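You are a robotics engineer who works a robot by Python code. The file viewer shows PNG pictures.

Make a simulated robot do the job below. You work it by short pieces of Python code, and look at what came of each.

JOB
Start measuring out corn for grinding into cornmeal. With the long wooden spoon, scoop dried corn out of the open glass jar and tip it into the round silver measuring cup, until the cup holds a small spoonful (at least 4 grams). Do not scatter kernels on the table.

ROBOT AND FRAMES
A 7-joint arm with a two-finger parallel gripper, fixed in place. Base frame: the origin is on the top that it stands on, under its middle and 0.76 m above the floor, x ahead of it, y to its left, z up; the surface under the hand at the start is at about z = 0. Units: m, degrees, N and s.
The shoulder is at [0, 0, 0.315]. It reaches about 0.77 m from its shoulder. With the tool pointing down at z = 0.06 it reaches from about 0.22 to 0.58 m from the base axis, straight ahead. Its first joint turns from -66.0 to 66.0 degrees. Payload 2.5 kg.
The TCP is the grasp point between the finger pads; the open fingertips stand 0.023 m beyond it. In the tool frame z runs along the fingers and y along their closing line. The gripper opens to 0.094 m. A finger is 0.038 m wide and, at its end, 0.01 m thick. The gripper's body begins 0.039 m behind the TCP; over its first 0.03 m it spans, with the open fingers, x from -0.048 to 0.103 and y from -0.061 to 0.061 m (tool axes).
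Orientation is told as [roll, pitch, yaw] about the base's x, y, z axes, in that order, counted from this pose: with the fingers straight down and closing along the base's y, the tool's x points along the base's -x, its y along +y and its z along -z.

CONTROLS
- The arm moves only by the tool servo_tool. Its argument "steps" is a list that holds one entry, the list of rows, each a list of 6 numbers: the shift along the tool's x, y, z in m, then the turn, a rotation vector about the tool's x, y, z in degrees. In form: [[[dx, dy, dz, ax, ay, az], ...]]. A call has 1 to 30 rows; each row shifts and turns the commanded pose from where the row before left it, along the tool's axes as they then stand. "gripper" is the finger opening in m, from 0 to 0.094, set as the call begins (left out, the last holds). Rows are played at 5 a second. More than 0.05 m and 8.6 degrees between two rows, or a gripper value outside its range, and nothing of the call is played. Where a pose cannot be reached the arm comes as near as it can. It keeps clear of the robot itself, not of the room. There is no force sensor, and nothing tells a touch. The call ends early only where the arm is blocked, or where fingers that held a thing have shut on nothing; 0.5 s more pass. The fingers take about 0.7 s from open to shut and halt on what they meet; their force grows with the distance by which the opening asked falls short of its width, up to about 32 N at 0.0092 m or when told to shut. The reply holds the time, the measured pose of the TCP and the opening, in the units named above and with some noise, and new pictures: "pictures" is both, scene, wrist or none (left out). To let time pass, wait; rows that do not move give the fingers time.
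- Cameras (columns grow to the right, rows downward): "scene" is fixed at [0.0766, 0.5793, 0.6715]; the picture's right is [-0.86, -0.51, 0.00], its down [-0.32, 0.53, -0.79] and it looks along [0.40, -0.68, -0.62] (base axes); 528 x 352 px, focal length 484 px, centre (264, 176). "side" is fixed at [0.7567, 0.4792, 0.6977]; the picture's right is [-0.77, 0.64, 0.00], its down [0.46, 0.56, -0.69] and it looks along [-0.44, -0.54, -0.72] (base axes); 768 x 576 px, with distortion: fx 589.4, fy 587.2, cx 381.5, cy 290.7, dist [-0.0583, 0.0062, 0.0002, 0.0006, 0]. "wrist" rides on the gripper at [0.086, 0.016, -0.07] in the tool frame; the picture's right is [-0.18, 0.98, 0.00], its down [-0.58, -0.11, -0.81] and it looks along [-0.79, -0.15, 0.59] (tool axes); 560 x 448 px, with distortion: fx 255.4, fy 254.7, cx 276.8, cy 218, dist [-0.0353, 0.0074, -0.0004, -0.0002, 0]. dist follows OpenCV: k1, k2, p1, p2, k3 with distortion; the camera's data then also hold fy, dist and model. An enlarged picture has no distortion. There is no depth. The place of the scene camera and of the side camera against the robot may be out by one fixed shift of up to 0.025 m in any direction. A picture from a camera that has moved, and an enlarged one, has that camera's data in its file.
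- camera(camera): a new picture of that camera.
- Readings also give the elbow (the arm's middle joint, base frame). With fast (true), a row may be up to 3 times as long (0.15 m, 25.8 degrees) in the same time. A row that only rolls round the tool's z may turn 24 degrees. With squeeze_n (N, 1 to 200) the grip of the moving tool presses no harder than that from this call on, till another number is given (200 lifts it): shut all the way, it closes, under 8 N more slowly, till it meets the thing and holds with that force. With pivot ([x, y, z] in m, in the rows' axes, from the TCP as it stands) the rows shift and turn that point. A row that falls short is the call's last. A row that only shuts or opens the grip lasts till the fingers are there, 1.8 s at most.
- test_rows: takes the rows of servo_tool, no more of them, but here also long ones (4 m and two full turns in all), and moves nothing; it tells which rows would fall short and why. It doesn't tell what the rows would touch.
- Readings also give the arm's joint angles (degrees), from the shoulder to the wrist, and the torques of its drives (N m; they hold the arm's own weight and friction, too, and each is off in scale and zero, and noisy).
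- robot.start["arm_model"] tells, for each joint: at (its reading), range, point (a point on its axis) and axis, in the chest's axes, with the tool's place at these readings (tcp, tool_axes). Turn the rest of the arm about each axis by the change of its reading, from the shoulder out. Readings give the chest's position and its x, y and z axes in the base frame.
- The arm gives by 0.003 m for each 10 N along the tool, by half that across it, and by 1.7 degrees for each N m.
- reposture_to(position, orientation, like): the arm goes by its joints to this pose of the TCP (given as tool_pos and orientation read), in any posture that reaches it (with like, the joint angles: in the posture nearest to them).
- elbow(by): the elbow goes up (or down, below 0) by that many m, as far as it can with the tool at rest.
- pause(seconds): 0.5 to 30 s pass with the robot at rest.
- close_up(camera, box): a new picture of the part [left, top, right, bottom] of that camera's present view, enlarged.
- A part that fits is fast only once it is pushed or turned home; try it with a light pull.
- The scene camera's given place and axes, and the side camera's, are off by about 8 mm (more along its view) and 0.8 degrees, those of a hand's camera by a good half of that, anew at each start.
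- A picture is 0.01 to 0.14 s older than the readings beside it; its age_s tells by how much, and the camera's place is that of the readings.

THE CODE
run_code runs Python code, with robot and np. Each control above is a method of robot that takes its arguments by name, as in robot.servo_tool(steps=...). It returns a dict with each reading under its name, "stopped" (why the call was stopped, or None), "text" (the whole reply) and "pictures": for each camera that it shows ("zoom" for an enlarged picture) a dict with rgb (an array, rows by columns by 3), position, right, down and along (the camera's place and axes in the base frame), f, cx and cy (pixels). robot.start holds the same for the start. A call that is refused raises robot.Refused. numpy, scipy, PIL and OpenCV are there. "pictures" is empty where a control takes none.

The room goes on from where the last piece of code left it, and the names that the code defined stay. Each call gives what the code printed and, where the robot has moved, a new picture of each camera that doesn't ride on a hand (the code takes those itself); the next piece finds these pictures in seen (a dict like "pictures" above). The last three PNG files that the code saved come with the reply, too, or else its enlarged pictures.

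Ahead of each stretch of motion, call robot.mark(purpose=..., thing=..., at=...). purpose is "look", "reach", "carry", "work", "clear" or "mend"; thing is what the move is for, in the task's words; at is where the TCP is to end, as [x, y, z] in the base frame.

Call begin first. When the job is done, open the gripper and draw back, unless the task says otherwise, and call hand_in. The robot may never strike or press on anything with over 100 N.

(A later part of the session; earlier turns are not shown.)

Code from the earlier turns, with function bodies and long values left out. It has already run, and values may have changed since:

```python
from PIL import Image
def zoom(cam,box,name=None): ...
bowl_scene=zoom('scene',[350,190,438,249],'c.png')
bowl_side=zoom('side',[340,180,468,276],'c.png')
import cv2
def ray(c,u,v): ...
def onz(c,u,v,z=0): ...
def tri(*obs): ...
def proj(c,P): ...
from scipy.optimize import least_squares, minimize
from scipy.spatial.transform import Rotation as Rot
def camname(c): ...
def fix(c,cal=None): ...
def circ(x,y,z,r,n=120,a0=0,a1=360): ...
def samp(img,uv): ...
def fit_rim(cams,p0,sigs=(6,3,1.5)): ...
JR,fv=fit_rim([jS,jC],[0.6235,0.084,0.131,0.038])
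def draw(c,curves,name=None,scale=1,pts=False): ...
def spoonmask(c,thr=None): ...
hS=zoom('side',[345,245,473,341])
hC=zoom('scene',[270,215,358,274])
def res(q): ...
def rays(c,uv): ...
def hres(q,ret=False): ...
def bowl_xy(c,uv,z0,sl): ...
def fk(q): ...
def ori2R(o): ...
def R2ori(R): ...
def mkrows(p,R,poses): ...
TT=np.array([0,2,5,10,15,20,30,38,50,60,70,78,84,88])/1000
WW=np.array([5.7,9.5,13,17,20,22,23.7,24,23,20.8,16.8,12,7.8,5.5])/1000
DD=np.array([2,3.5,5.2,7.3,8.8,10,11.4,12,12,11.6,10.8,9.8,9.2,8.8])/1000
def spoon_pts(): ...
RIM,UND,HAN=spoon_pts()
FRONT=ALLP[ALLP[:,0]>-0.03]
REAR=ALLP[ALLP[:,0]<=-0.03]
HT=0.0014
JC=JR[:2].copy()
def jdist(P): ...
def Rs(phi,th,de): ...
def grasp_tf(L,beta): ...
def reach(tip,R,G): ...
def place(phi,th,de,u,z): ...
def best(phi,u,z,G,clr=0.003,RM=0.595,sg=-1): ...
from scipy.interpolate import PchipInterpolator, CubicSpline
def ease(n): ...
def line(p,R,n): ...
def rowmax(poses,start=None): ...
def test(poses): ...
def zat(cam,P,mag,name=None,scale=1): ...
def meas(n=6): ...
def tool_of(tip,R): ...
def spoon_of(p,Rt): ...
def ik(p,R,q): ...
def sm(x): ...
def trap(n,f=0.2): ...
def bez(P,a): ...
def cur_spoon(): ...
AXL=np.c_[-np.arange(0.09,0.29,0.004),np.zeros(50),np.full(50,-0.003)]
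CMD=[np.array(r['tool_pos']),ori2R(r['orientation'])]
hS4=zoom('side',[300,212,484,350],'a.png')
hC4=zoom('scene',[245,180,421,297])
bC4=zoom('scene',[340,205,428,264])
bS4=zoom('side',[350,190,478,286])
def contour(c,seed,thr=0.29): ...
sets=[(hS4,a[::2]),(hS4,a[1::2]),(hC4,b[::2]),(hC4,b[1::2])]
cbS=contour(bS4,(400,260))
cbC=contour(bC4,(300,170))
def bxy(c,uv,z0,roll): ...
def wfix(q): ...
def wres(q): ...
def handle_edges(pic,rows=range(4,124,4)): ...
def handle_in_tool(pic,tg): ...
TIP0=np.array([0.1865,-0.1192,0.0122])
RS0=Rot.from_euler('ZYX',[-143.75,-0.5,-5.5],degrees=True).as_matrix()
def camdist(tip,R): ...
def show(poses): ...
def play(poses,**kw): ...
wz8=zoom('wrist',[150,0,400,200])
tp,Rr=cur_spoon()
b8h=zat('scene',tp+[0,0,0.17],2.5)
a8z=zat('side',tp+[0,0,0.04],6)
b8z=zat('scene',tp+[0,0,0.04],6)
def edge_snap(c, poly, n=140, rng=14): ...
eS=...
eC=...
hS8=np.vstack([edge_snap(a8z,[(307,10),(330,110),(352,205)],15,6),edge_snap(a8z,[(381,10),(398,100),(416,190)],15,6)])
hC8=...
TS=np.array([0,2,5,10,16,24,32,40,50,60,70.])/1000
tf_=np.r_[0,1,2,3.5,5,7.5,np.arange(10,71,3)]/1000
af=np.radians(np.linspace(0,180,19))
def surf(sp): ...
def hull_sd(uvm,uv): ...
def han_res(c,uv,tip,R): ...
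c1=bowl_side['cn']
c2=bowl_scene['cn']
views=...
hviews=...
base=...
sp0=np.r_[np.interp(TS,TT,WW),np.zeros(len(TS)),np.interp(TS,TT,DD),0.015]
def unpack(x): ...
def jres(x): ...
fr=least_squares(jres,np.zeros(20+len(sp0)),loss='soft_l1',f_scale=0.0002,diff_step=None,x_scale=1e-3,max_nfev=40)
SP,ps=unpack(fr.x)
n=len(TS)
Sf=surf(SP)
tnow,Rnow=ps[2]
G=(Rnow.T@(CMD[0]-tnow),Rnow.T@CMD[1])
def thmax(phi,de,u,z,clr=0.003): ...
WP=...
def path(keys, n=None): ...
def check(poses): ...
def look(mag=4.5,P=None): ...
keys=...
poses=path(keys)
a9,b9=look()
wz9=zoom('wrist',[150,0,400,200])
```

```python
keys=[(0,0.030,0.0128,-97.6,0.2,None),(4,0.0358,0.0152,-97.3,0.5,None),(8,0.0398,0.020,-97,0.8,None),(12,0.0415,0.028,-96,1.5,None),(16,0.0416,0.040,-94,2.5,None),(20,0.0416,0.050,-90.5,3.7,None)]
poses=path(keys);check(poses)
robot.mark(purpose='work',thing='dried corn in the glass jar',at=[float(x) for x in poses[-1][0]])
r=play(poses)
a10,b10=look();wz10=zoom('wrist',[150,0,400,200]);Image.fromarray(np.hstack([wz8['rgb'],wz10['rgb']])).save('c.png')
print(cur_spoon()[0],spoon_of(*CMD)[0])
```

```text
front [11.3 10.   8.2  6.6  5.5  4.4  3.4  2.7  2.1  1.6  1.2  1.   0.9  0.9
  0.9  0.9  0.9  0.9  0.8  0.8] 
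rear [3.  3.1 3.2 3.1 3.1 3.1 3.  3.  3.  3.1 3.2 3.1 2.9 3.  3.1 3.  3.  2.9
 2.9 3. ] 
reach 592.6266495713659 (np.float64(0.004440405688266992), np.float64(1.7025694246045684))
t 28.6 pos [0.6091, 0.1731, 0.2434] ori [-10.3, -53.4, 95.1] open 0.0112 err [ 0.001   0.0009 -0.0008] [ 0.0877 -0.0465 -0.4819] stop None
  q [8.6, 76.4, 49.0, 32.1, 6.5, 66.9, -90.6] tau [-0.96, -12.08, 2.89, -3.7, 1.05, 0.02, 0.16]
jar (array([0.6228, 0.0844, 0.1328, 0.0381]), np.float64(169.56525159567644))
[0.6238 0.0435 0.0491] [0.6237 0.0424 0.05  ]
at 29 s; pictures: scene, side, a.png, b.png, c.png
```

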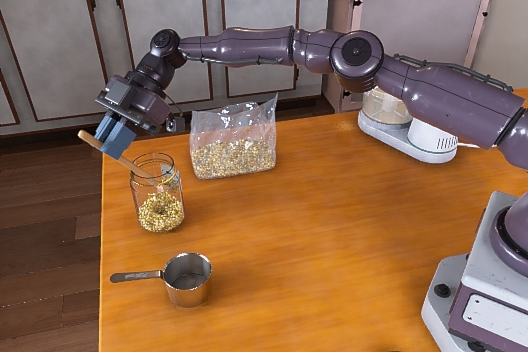

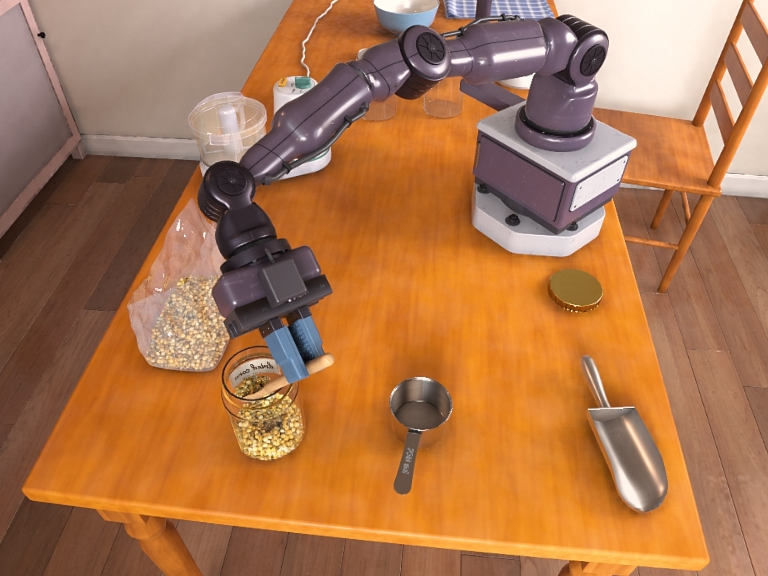

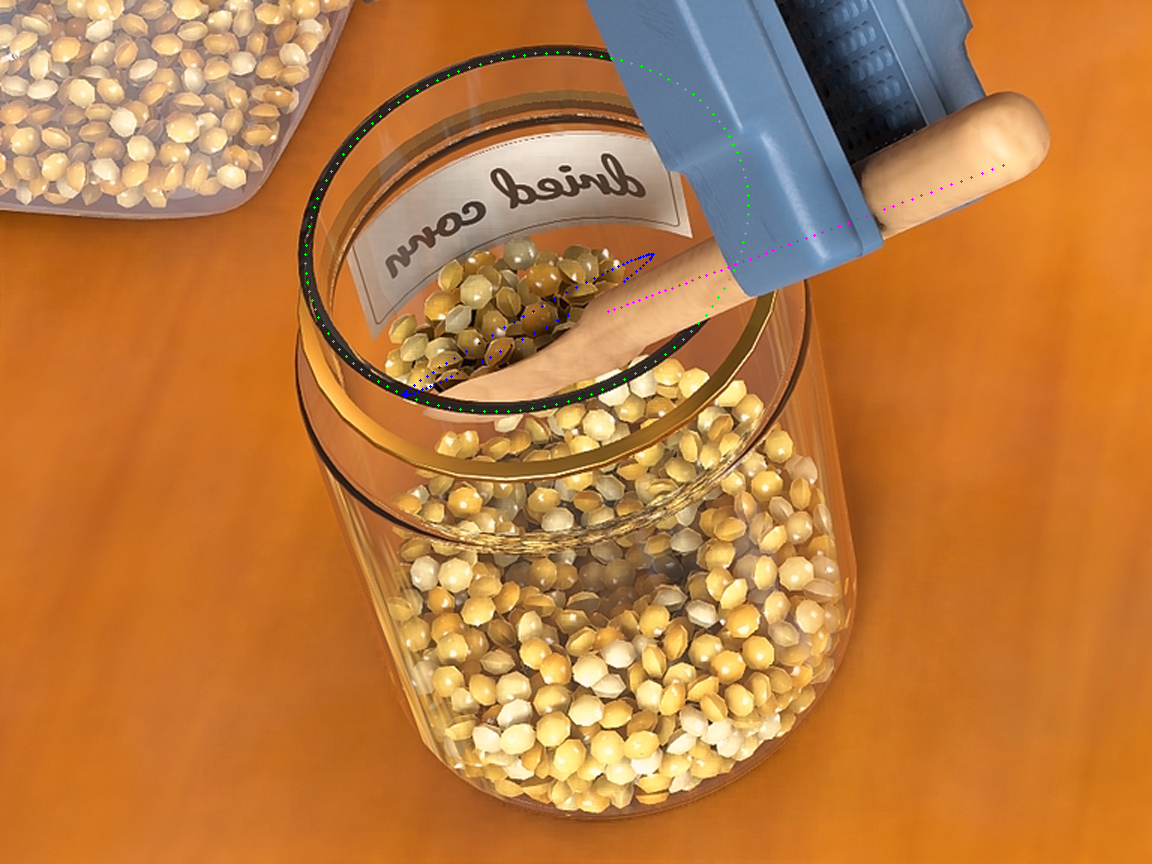

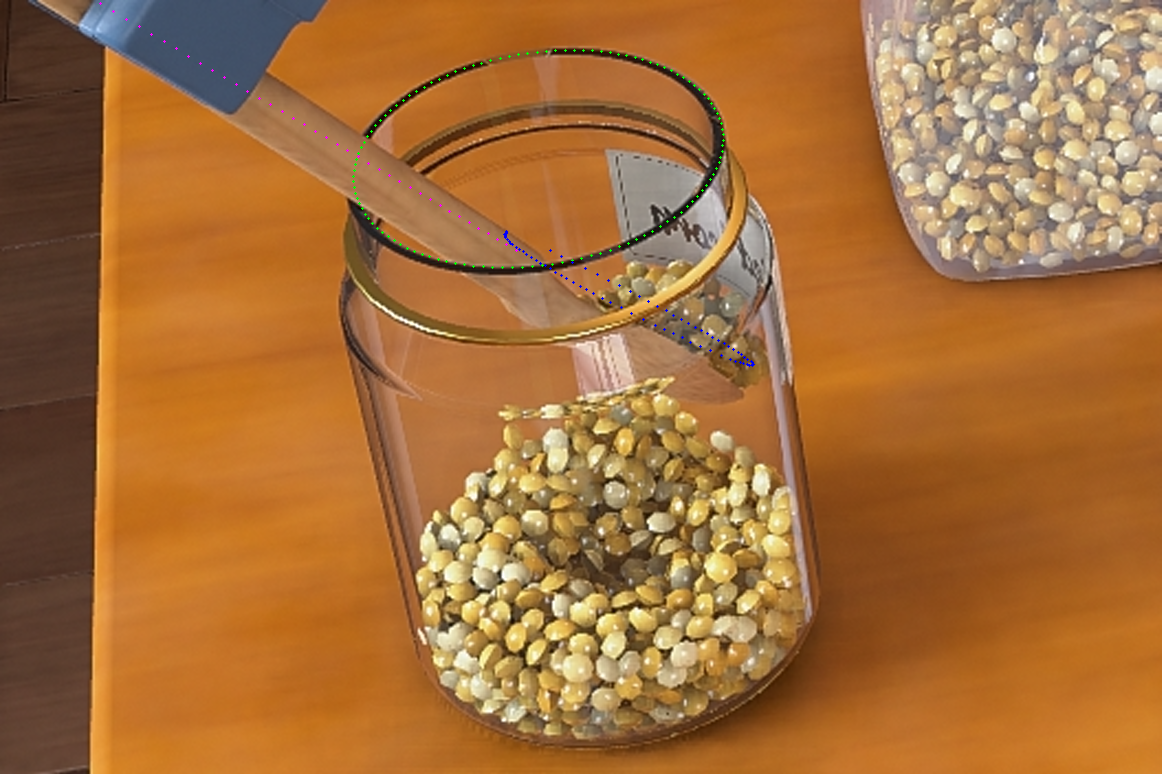

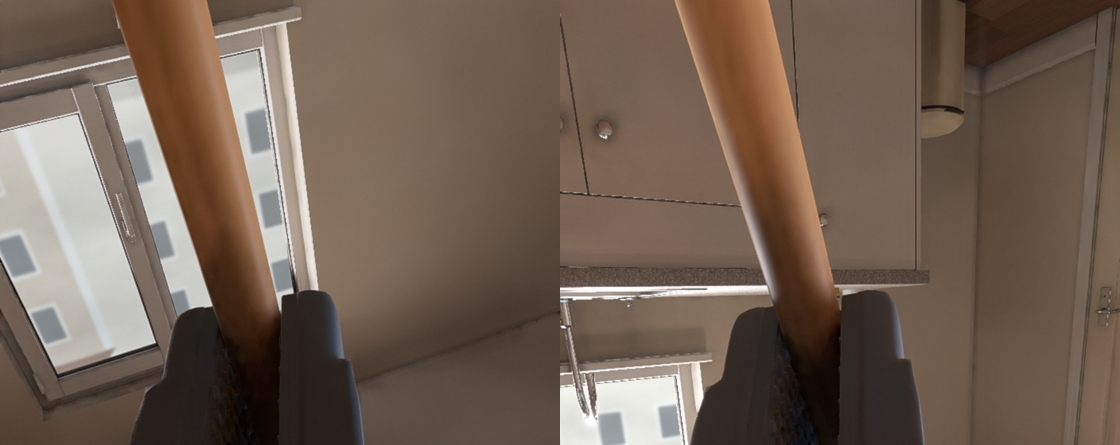

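```python
t_,Rr=spoon_of(*CMD)
b10h=zat('scene',t_+Rr@[-0.15,0,0],3.6,'b.png',2)
b10z=zat('scene',t_+Rr@[-0.05,0,0],6,'c.png',2)
a10z=zat('side',t_+Rr@[-0.12,0,0],6,'a.png',1.5)
d=np.abs(a10['rgb'].astype(int)-a9['rgb'].astype(int)).sum(2)
print(cv2.phaseCorrelate(a9['rgb'][30:200,190:290,0].astype(np.float32),a10['rgb'][30:200,190:290,0].astype(np.float32)),cv2.phaseCorrelate(a9['rgb'][430:560,280:560,0].astype(np.float32),a10['rgb'][430:560,280:560,0].astype(np.float32)))
```

```text
((0.3674985666420625, 0.12630521697468566), 0.885137252383762) ((0.04963660074398035, 0.4654814531778584), 0.9835084457946903)
at 29 s; pictures: b.png, c.png, a.png
```

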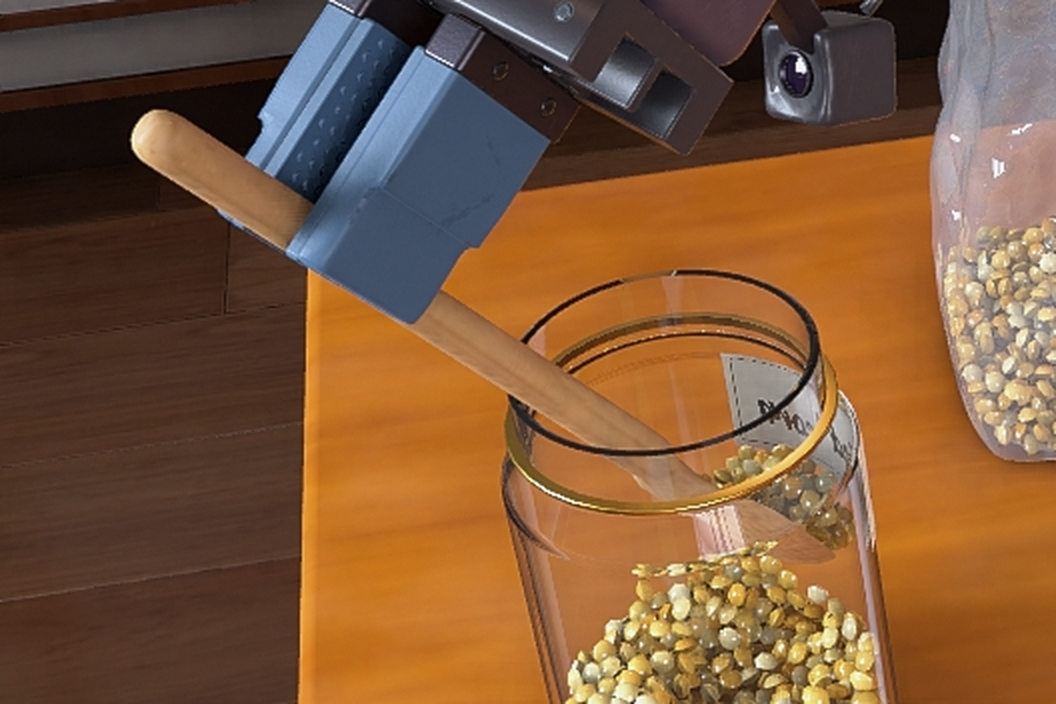

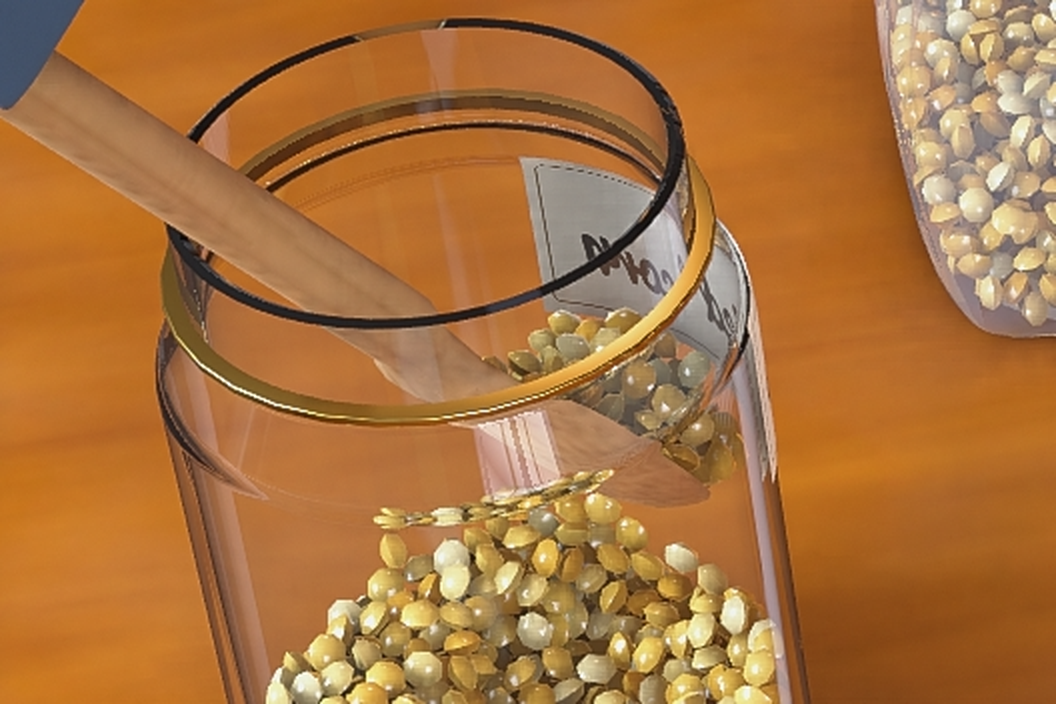

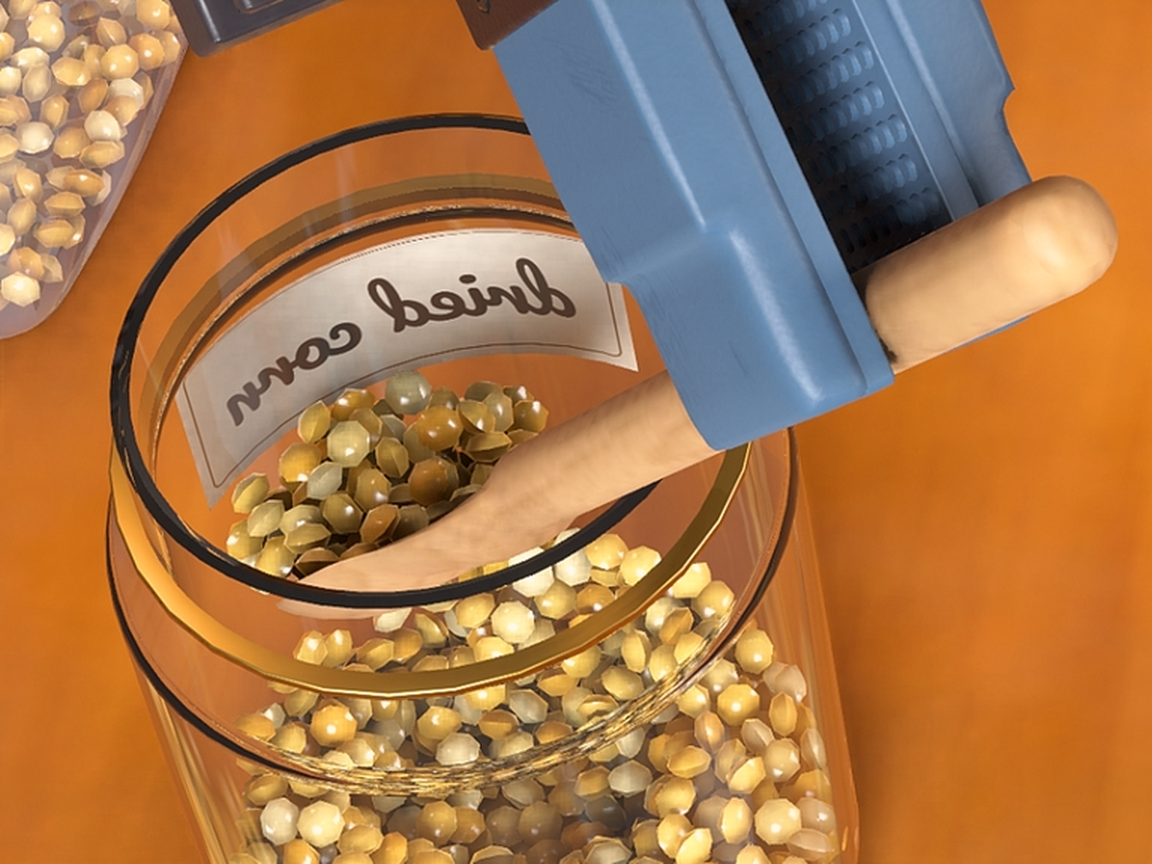

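```python
def seg(c,pts,sc,n=8,rng=3): return edge_snap(c,(np.array(pts)+0.5)/sc-0.5,n,rng)
def fit_pose(hv,bv=(),pv=(),prior=None):
    t0,R_=prior or spoon_of(*CMD);g0=t0+R_@[-0.233,0,-0.003]
    def un(x):
        R=R_@Rot.from_rotvec(x[3:]*4).as_matrix();return g0+R_@x[:3]-R@[-0.233,0,-0.003],R
    def f(x):
        t,R=un(x);o=[han_res(c,uv,t,R) for c,uv in hv]
        for c,uv in bv:
            cf=fix(c);o.append(hull_sd(proj(cf,t+Sf@R.T),uv)*((t-cf['position'])@cf['along'])/c['f'])
        return np.concatenate(o+[x*[0.5,0.2,0.2,0.3,0.02,0.1]])
    o=least_squares(f,np.zeros(6),loss='soft_l1',f_scale=0.0003,x_scale=1e-3)
    print('shift at grip mm',o.x[:3]*1000,'turn deg',np.degrees(o.x[3:]*4),'rms',np.std(o.fun));return un(o.x)
hv=[(a10z,np.vstack([seg(a10z,[(560,424),(610,398),(660,373)],1.5),seg(a10z,[(610,505),(655,483),(705,458)],1.5),seg(a10z,[(890,257),(960,220),(1030,184)],1.5),seg(a10z,[(915,366),(990,331),(1070,295)],1.5)])),
    (b10h,np.vstack([seg(b10h,[(180,117),(240,155),(300,193)],2),seg(b10h,[(150,166),(180,186),(210,205)],2)])),
    (b10z,np.vstack([seg(b10z,[(70,61),(240,172),(410,287)],2,14),seg(b10z,[(20,127),(160,217),(340,337)],2,14)]))]
bv=[(b10z,seg(b10z,[(625,500),(660,506),(695,503),(709,495)],2,8,2))]
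tn,Rn=fit_pose(hv,bv);print(tn,tn-t_,Rot.from_matrix(Rn).as_euler('ZYZ',degrees=True))
print('front',jdist(tn+FRONT@Rn.T).min(),'rear',jdist(tn+REAR@Rn.T).min())
cur=[circ(*JR),tn+RIM@Rn.T,tn+AXL@Rn.T,circ(JC[0],JC[1],tn[2],0.0429)]
draw(a10z,cur,'a.png',1.5);draw(b10z,cur,'b.png',2);
```

```text
shift at grip mm [0.2869 8.4171 1.7129] turn deg [ 0.0112  2.0495 -3.3811] rms 0.0008175502821029335
[0.6184 0.0476 0.0459] [-0.0053  0.0052 -0.0042] [-90.4257  54.6108   0.2744]
front 0.004981974310663264 rear 0.0007151856419713302
at 29 s; pictures: a.png, b.png
```

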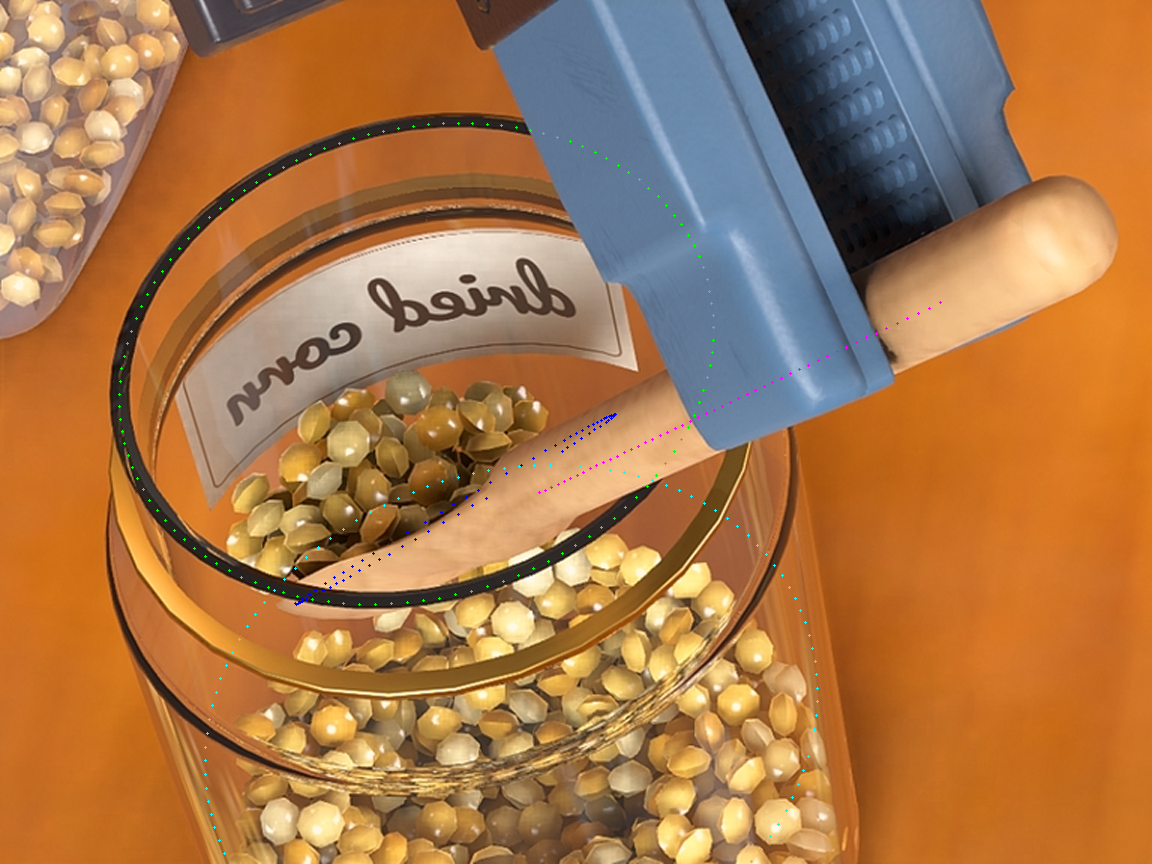

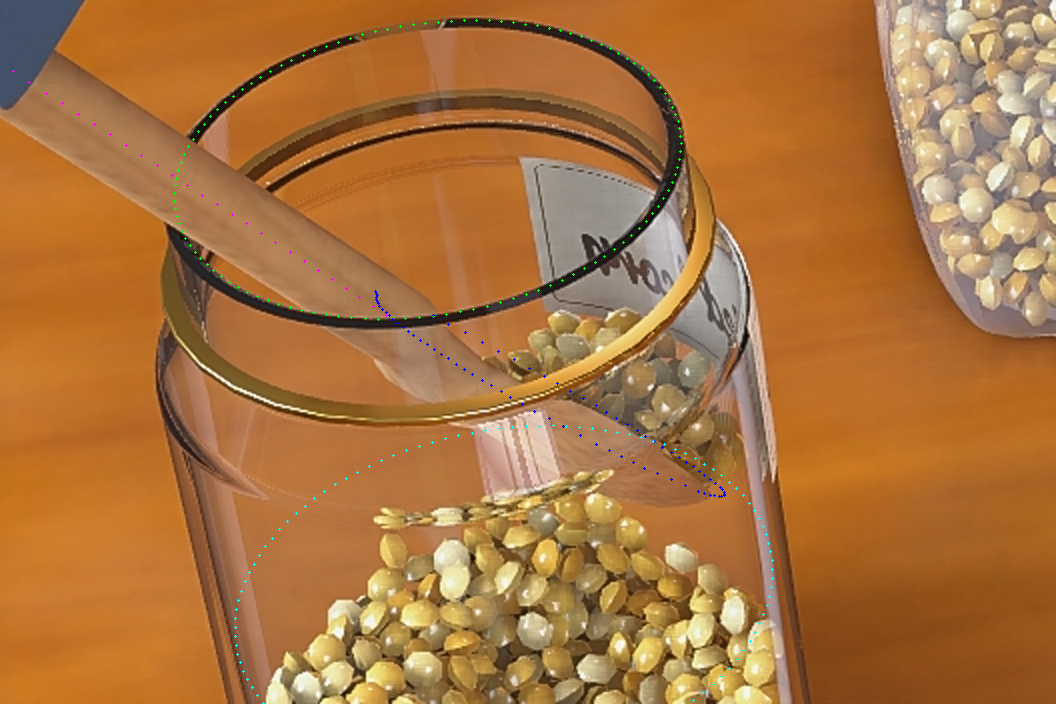

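```python
def fit_pose(hv,bv=(),pv=(),prior=None,wt=(0.2,2,0.2,2,0.02,3)):
    t0,R_=prior or spoon_of(*CMD);g0=t0+R_@[-0.233,0,-0.003]
    def un(x):
        R=R_@Rot.from_rotvec(x[3:]*4).as_matrix();return g0+R_@x[:3]-R@[-0.233,0,-0.003],R
    def f(x):
        t,R=un(x);o=[han_res(c,uv,t,R) for c,uv in hv]
        for c,uv in bv:
            cf=fix(c);o.append(hull_sd(proj(cf,t+Sf@R.T),uv)*((t-cf['position'])@cf['along'])/c['f'])
        for c,P,uv in pv:
            cf=fix(c);X=t+R@P;o.append(2*(proj(cf,X)[0]-uv)*((X-cf['position'])@cf['along'])/c['f'])
        return np.concatenate(o+[np.tile(x*wt,9)/3])
    o=least_squares(f,np.zeros(6),loss='soft_l1',f_scale=0.0005,x_scale=1e-3)
    print('shift at grip mm',o.x[:3]*1000,'turn deg',np.degrees(o.x[3:]*4),'rms',np.std(o.fun));return un(o.x)
Xe=tri((fix(a10z),1060/1.5,233/1.5),(fix(b10h),80,68));print(Xe,Rr.T@(Xe[0]-t_))
p,d=ray(fix(b8h),244/2,24/2);p=Rnow.T@(p-tnow);d=Rnow.T@d;print('end before',p-d*p[1]/d[1])
tn,Rn=fit_pose(hv,bv,prior=cur_spoon());print(tn,tn-t_,Rot.from_matrix(Rn).as_euler('ZYZ',degrees=True),Rn.T@(Xe[0]-tn))
print('front',jdist(tn+FRONT@Rn.T).min(),'rear',jdist(tn+REAR@Rn.T).min())
cur=[circ(*JR),tn+RIM@Rn.T,tn+AXL@Rn.T,circ(JC[0],JC[1],tn[2],0.0429)]
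draw(a10z,cur,'a.png',1.5);draw(b10z,cur,'b.png',2);draw(b10h,cur,'c.png',2);
```

```text
(array([0.6066, 0.2204, 0.282 ]), [0.0009, 0.0009]) [-0.2929  0.0003 -0.0002]
end before [-0.2927 -0.     -0.003 ]
shift at grip mm [6.7474 0.037  1.9389] turn deg [ 0.001   1.6489 -0.0064] rms 0.0006685439520607811
[0.6242 0.0432 0.0408] [ 0.0006  0.0008 -0.0092] [-90.8849  54.2964   3.6723] [-0.2998 -0.0012 -0.0029]
front 0.0016198062458912309 rear 0.0004628746324381004
at 29 s; pictures: a.png, b.png, c.png
```

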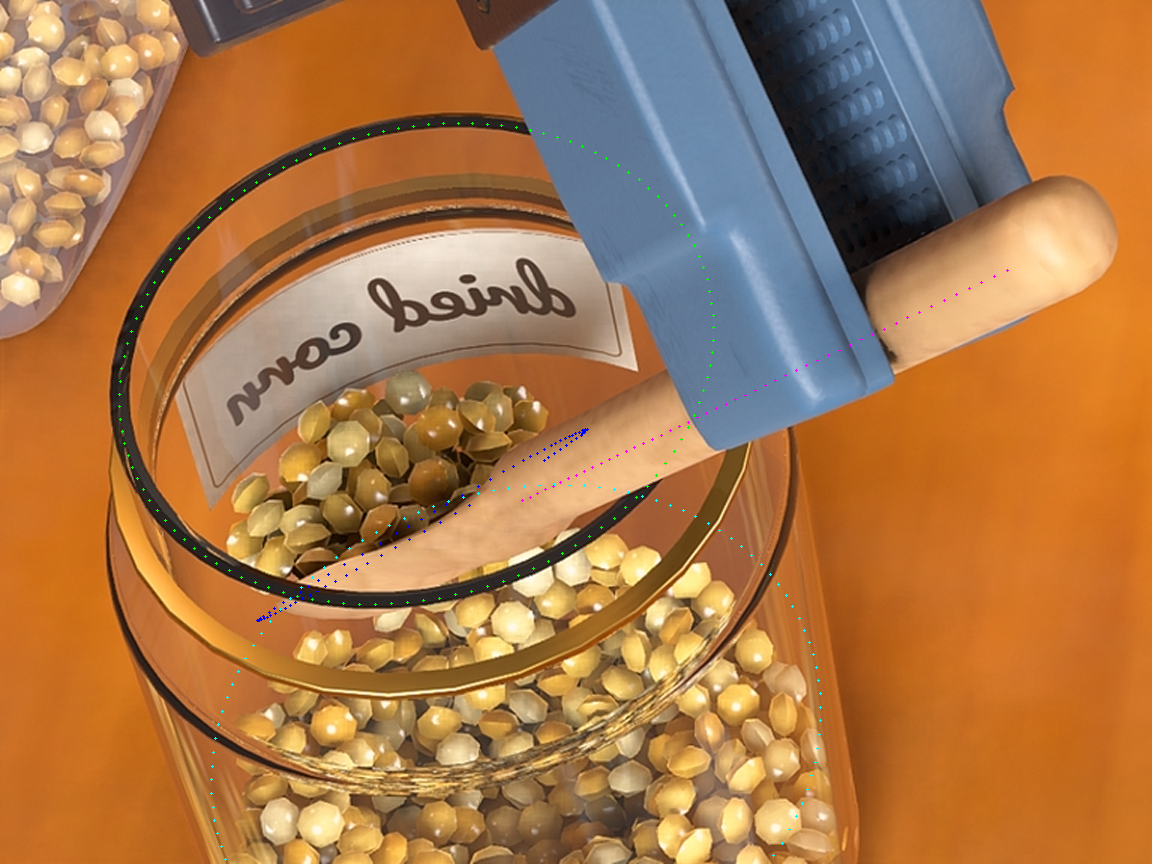

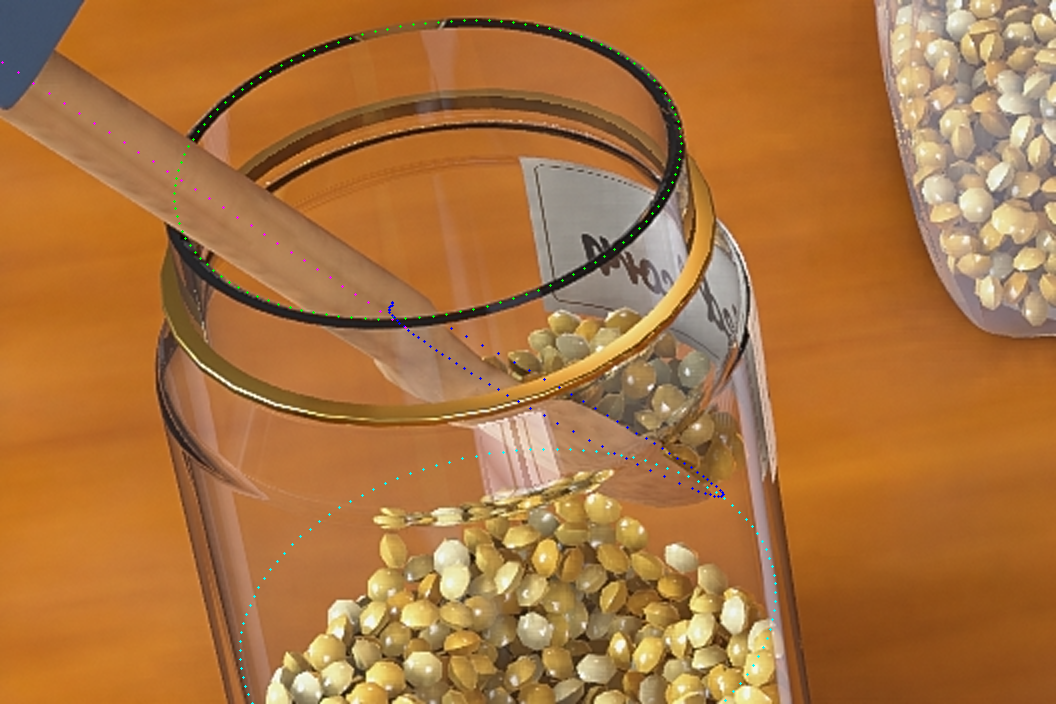

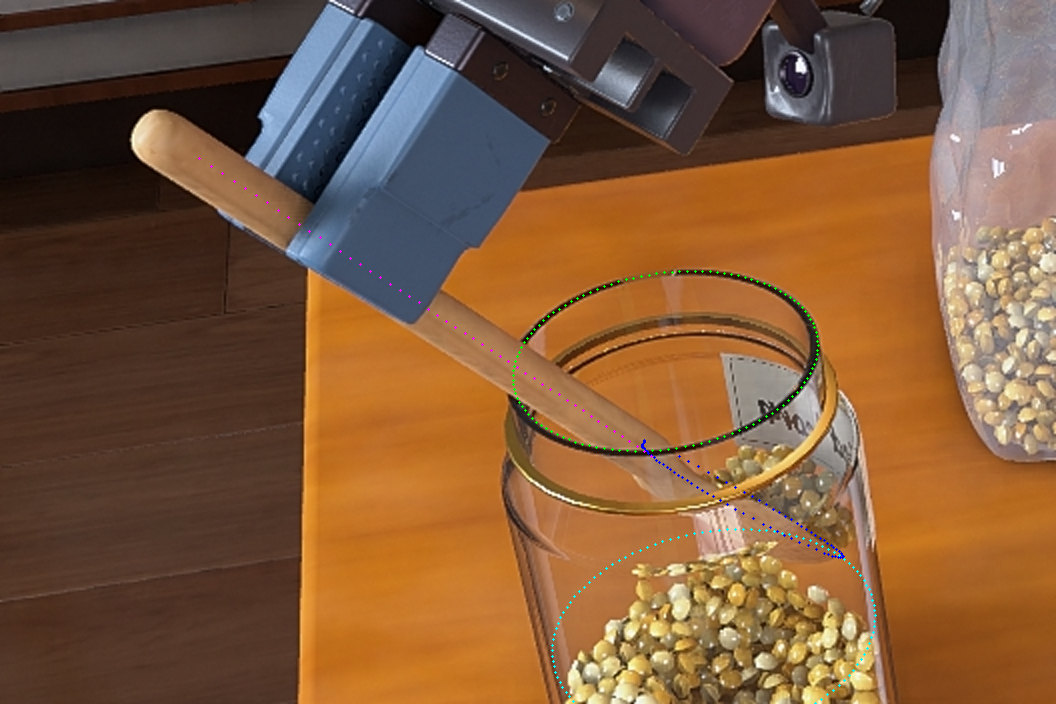

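```python
EP=np.array([-0.2927,0,-0.003])
pv=[(a10z,EP,np.array([1060/1.5,233/1.5])),(b10h,EP,np.array([80,68.]))]*3
for b_ in ((),bv):
    tn,Rn=fit_pose(hv,b_,pv,wt=(1,1,0.2,2,0.02,2));print(tn,tn-t_,Rot.from_matrix(Rn).as_euler('ZYZ',degrees=True))
    print('front',jdist(tn+FRONT@Rn.T).min(),'rear',jdist(tn+REAR@Rn.T).min())
    print([ (1000*han_res(c,uv,tn,Rn)).round(1) for c,uv in hv])
cur=[circ(*JR),tn+RIM@Rn.T,tn+AXL@Rn.T,circ(JC[0],JC[1],tn[2],0.0429),tn+Sf[::3]@Rn.T]
draw(a10z,cur,'a.png',1.5);draw(b10z,cur,'b.png',2);
```

```text
shift at grip mm [-0.1261  0.6094  0.8708] turn deg [0.     1.6309 0.0009] rms 0.0007553287037875742
[0.6243 0.0471 0.0467] [ 0.0006  0.0047 -0.0034] [-90.3702  54.19     3.6235]
front 0.005500626813629372 rear 0.0006191879350131043
[array([ 0.6,  0.5,  1.1,  1. ,  1. ,  1. ,  1. ,  1. , -0.8, -0.8, -0.8,
       -0.9, -1. , -0.9, -1. , -1. ,  0.5,  0.5,  0.5,  0.5,  0.5,  0.5,
        0.4,  0.4, -1.6, -1.6, -1.6, -1.6, -1.7, -1.6, -1.6, -1.7]), array([-1.4, -1.4, -1.2, -1.2, -1.3, -1.1, -1.2, -1.2,  0.2,  0.3,  0.3,
        0.3,  0.3,  0.3,  0.3,  0.2]), array([-0.7, -0.7, -0.6, -0.5, -0.4, -0.3, -0.2, -0.2, -0.2, -0.1,  0. ,
        0. ,  0.2,  0.1,  0.4,  0.4,  0.4,  0.4,  0.5,  0.6,  0.4,  0.7,
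        0.5,  0.6,  0.7,  1.6,  1.6,  0.8])]
shift at grip mm [ 0.5246 -0.0416  0.8271] turn deg [ 0.0048  1.8623 -0.1482] rms 0.0008439484183163246
[0.6231 0.0474 0.0455] [-0.0006  0.005  -0.0045] [-90.3611  54.4215   3.4691]
front 0.005759730659975466 rear 5.847696329587212e-05
[array([ 1. ,  0.9,  1.4,  1.4,  1.4,  1.4,  1.3,  1.3, -1.1, -1.1, -1.1,
       -1.2, -1.2, -1.2, -1.2, -1.2,  0.4,  0.4,  0.4,  0.3,  0.3,  0.3,
        0.2,  0.2, -1.5, -1.5, -1.4, -1.4, -1.5, -1.4, -1.4, -1.4]), array([-1.6, -1.6, -1.5, -1.5, -1.5, -1.3, -1.4, -1.3,  0.5,  0.5,  0.6,
        0.6,  0.5,  0.5,  0.5,  0.4]), array([-0.7, -0.6, -0.5, -0.3, -0.3, -0.1, -0. ,  0.1,  0.1,  0.2,  0.3,
        0.4,  0.6,  0.5,  0.3,  0.2,  0.2,  0.2,  0.3,  0.3,  0.2,  0.4,
        0.2,  0.2,  0.3,  1.2,  1.2,  0.4])]
at 29 s; pictures: a.png, b.png
```

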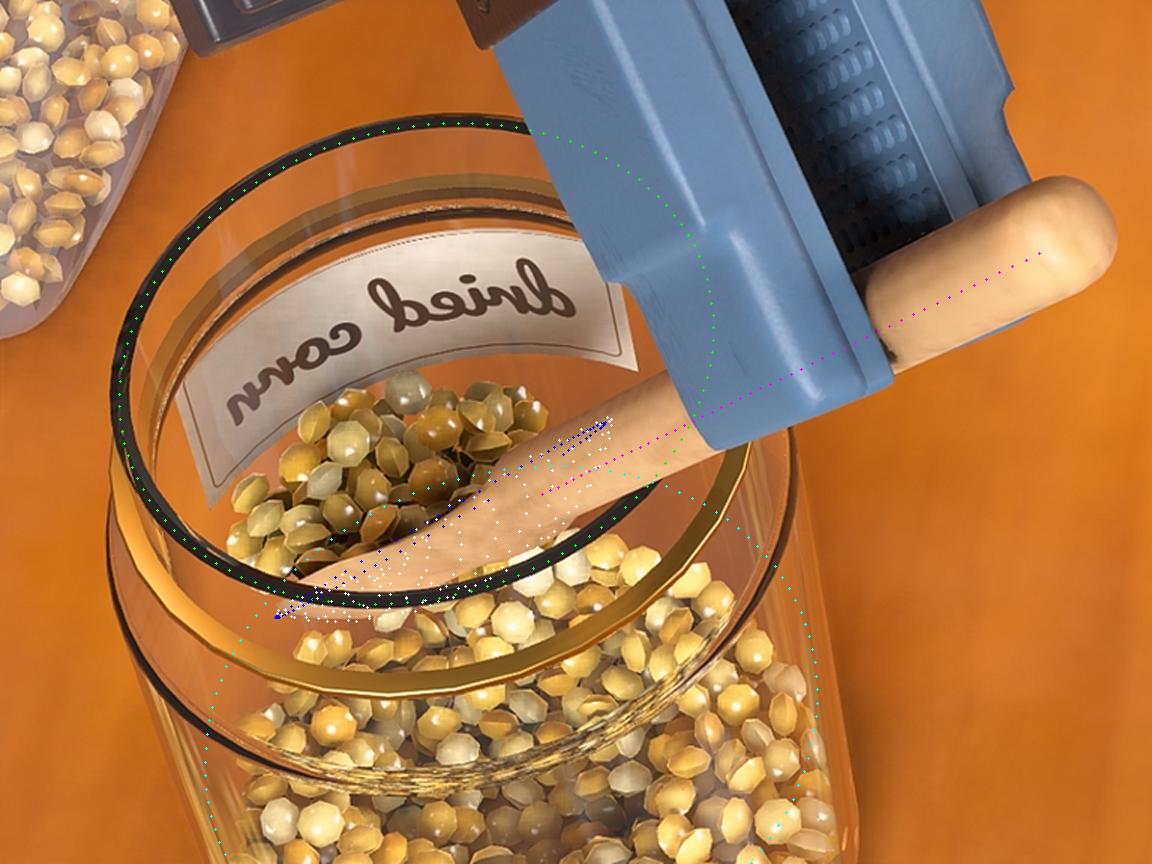

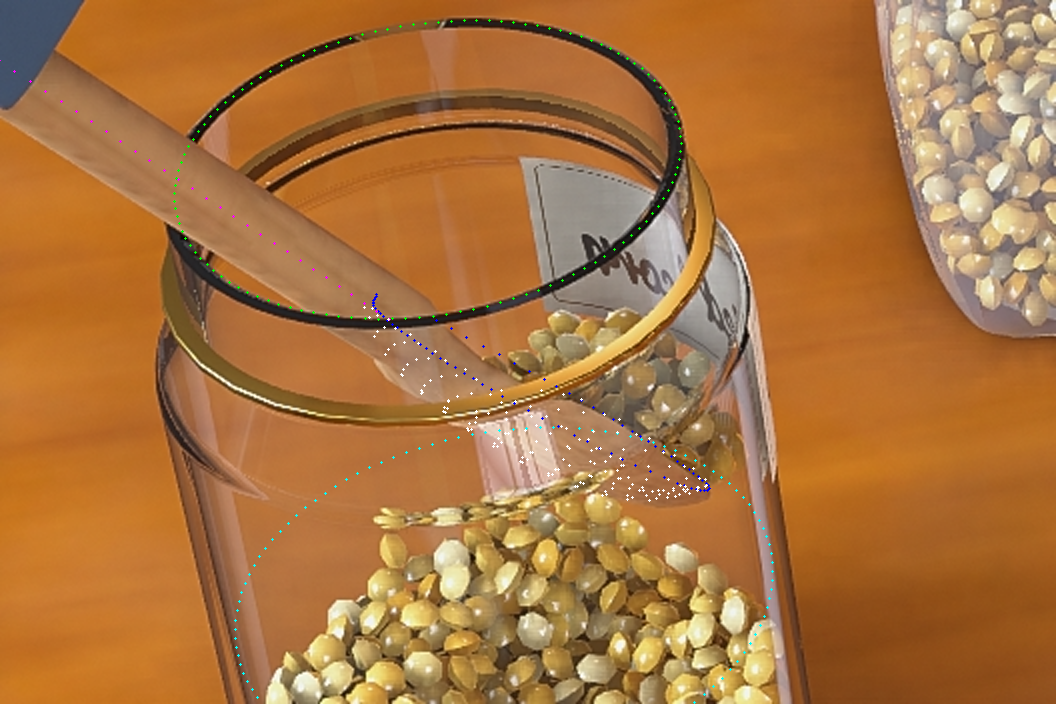

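```python
tn=np.array([0.6237,0.0473,0.046]);Rn=Rs(-90.4,90-54.32,3.55)
G_old=G;G=(Rn.T@(CMD[0]-tn),Rn.T@CMD[1])
print(place(-90.4,35.68,3.55,0.0367,0.046)[0])
keys=[(0,0.0367,0.046,-90.4,3.55,35.68),(4,0.0373,0.053,-88.5,4.2,thmax(-88.5,4.2,0.0373,0.053,0.0022)),(10,0.0379,0.070,-81,5.2,None),(18,0.0374,0.087,-72,4.4,None)]
poses=path(keys);check(poses);test(poses)
robot.mark(purpose='work',thing='dried corn in the glass jar',at=[float(x) for x in poses[-1][0]])
r=play(poses)
a11,b11=look(5.5,np.r_[JC,0.1]);wz11=zoom('wrist',[150,0,400,200]);Image.fromarray(np.hstack([wz10['rgb'],wz11['rgb']])).save('c.png')
print(cur_spoon()[0],spoon_of(*CMD)[0],Rot.from_matrix(spoon_of(*CMD)[1]).as_euler('ZYZ',degrees=True))
```

```text
[0.6238 0.0473 0.046 ]
front [5.6 5.5 5.3 5.1 5.  4.8 4.7 4.6 4.5 4.5 4.5 4.5 4.6 4.7 4.8 4.9 4.9 4.9] 
rear [0.5 1.1 1.7 2.2 2.6 2.8 2.9 2.9 3.  3.  3.1 3.1 3.  3.  3.  3.  3.1 3. ] 
reach 594.1296695239778 (np.float64(0.004502589181051485), np.float64(1.940562672303158))
every row is in reach
t 32.9 pos [0.5646, 0.2059, 0.2466] ori [-9.1, -38.6, 113.5] open 0.0112 err [0.0008 0.0005 0.0001] [ 0.125  -0.0584 -0.1777] stop None
  q [1.0, 72.5, 43.8, 30.7, -1.9, 79.0, -96.4] tau [-0.28, -12.91, 2.22, -4.12, 0.7, -0.07, 0.05]
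jar (array([0.6229, 0.0838, 0.1325, 0.038 ]), np.float64(157.30119501444466))
[0.6362 0.0494 0.0868] [0.6357 0.0488 0.087 ] [-72.   39.5   4.4]
at 33 s; pictures: scene, side, a.png, b.png, c.png
```

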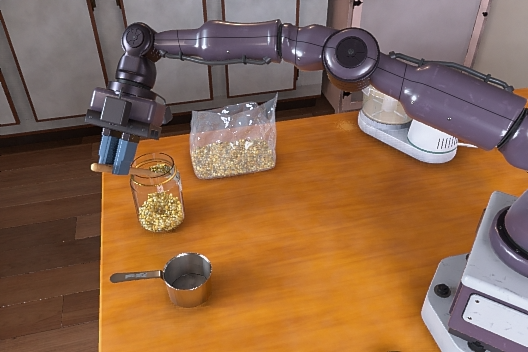

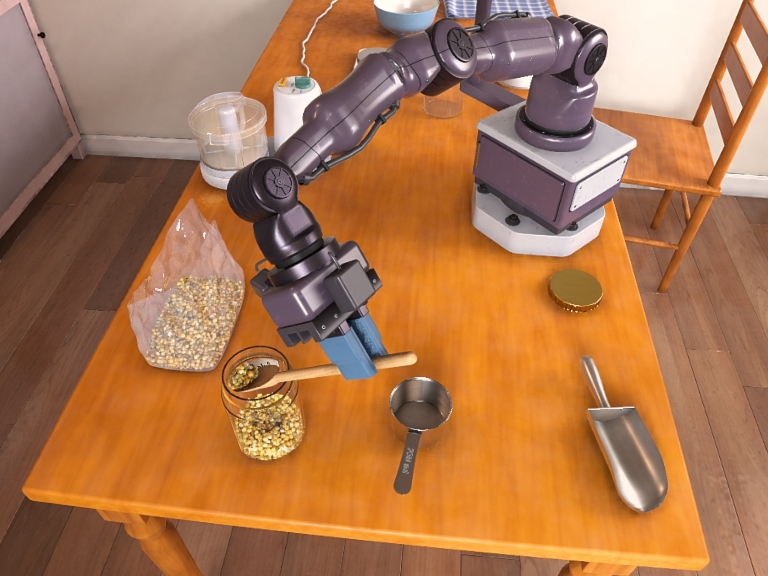

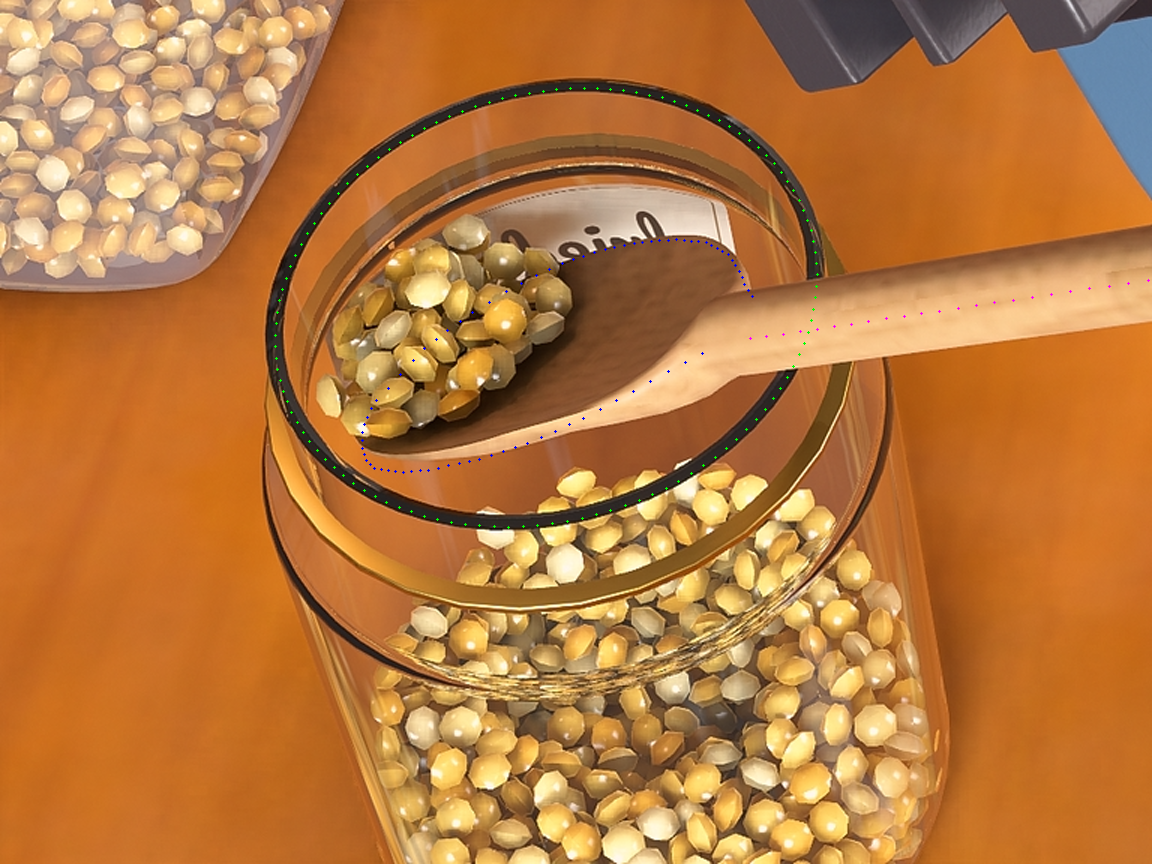

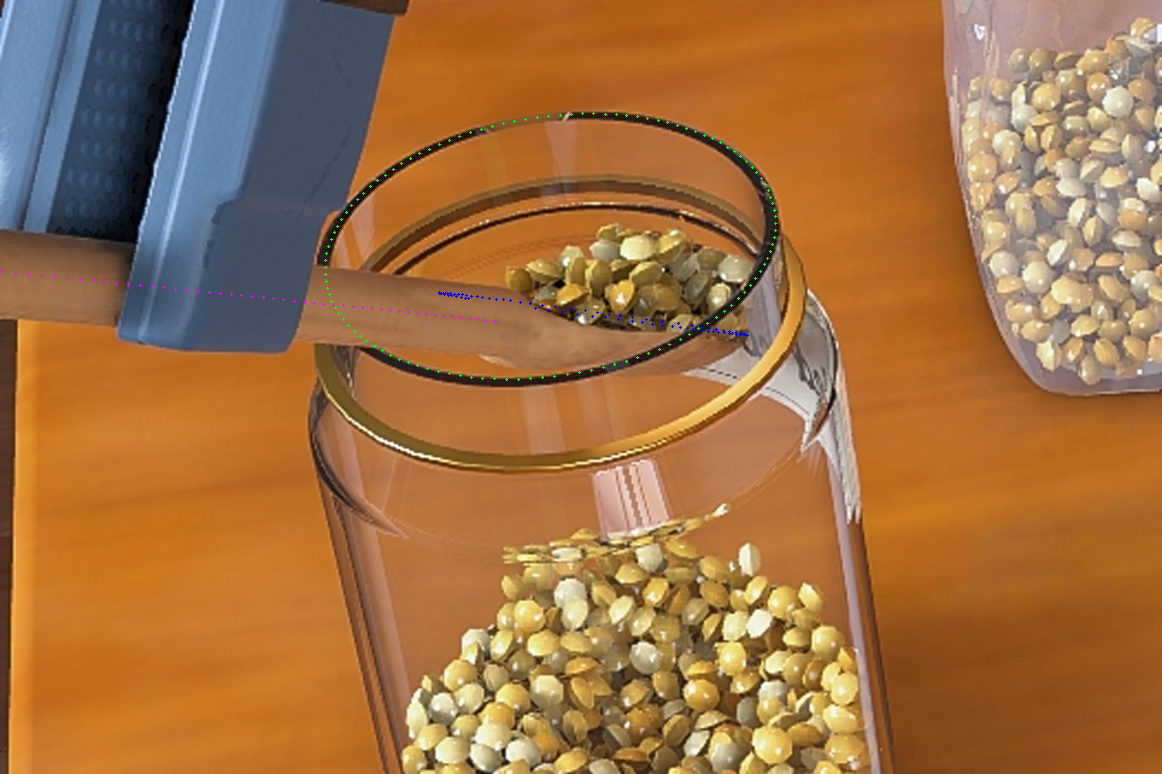

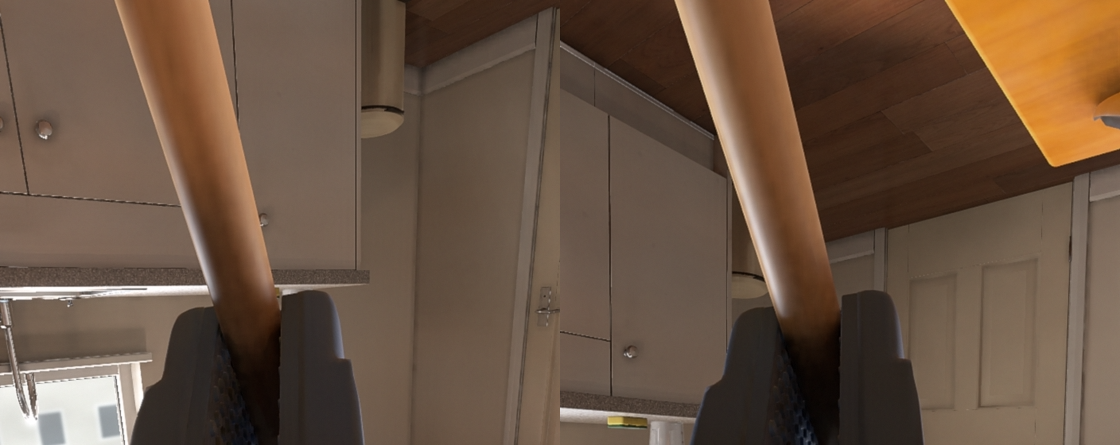

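```python
keys=[(0,0.0374,0.087,-72,4.4,50.5),(5,0.0358,0.095,-68,3.2,None),(10,0.0336,0.104,-64,1.5,None),(15,0.032,0.111,-62,0.3,None)]
poses=path(keys);check(poses)
robot.mark(purpose='work',thing='dried corn in the glass jar',at=[float(x) for x in poses[-1][0]])
r=play(poses)
a12,b12=look(6,np.r_[JC,0.12]);wz12=zoom('wrist',[150,0,400,200]);Image.fromarray(np.hstack([wz10['rgb'],wz12['rgb']])).save('c.png')
print(cur_spoon()[0],spoon_of(*CMD)[0],Rot.from_matrix(spoon_of(*CMD)[1]).as_euler('ZYZ',degrees=True))
```

```text
front [5.  5.3 5.7 6.1 6.5 7.  7.2 6.8 6.4 6.  5.6 5.2 4.8 4.5 4.4] 
rear [2.9 2.9 3.  3.  3.  3.  3.1 3.1 3.1 3.  3.2 3.  3.  3.1 3. ] 
reach 593.2900166933871 (np.float64(0.003137956343521618), np.float64(1.2122016423434863))
t 36.6 pos [0.5423, 0.2296, 0.233] ori [-5.5, -27.7, 118.0] open 0.0112 err [ 0.0008 -0.001  -0.0014] [ 0.2449  0.1902 -0.2838] stop None
  q [-4.3, 69.4, 38.9, 34.8, -8.0, 79.2, -95.7] tau [-0.66, -12.94, 1.98, -4.25, 0.48, -0.11, 0.13]
jar (array([0.6229, 0.0838, 0.1325, 0.038 ]), np.float64(150.84992228468184))
[0.6376 0.0549 0.1085] [0.6381 0.0558 0.111 ] [-62.    28.25   0.3 ]
at 38 s; pictures: scene, side, a.png, b.png, c.png
```

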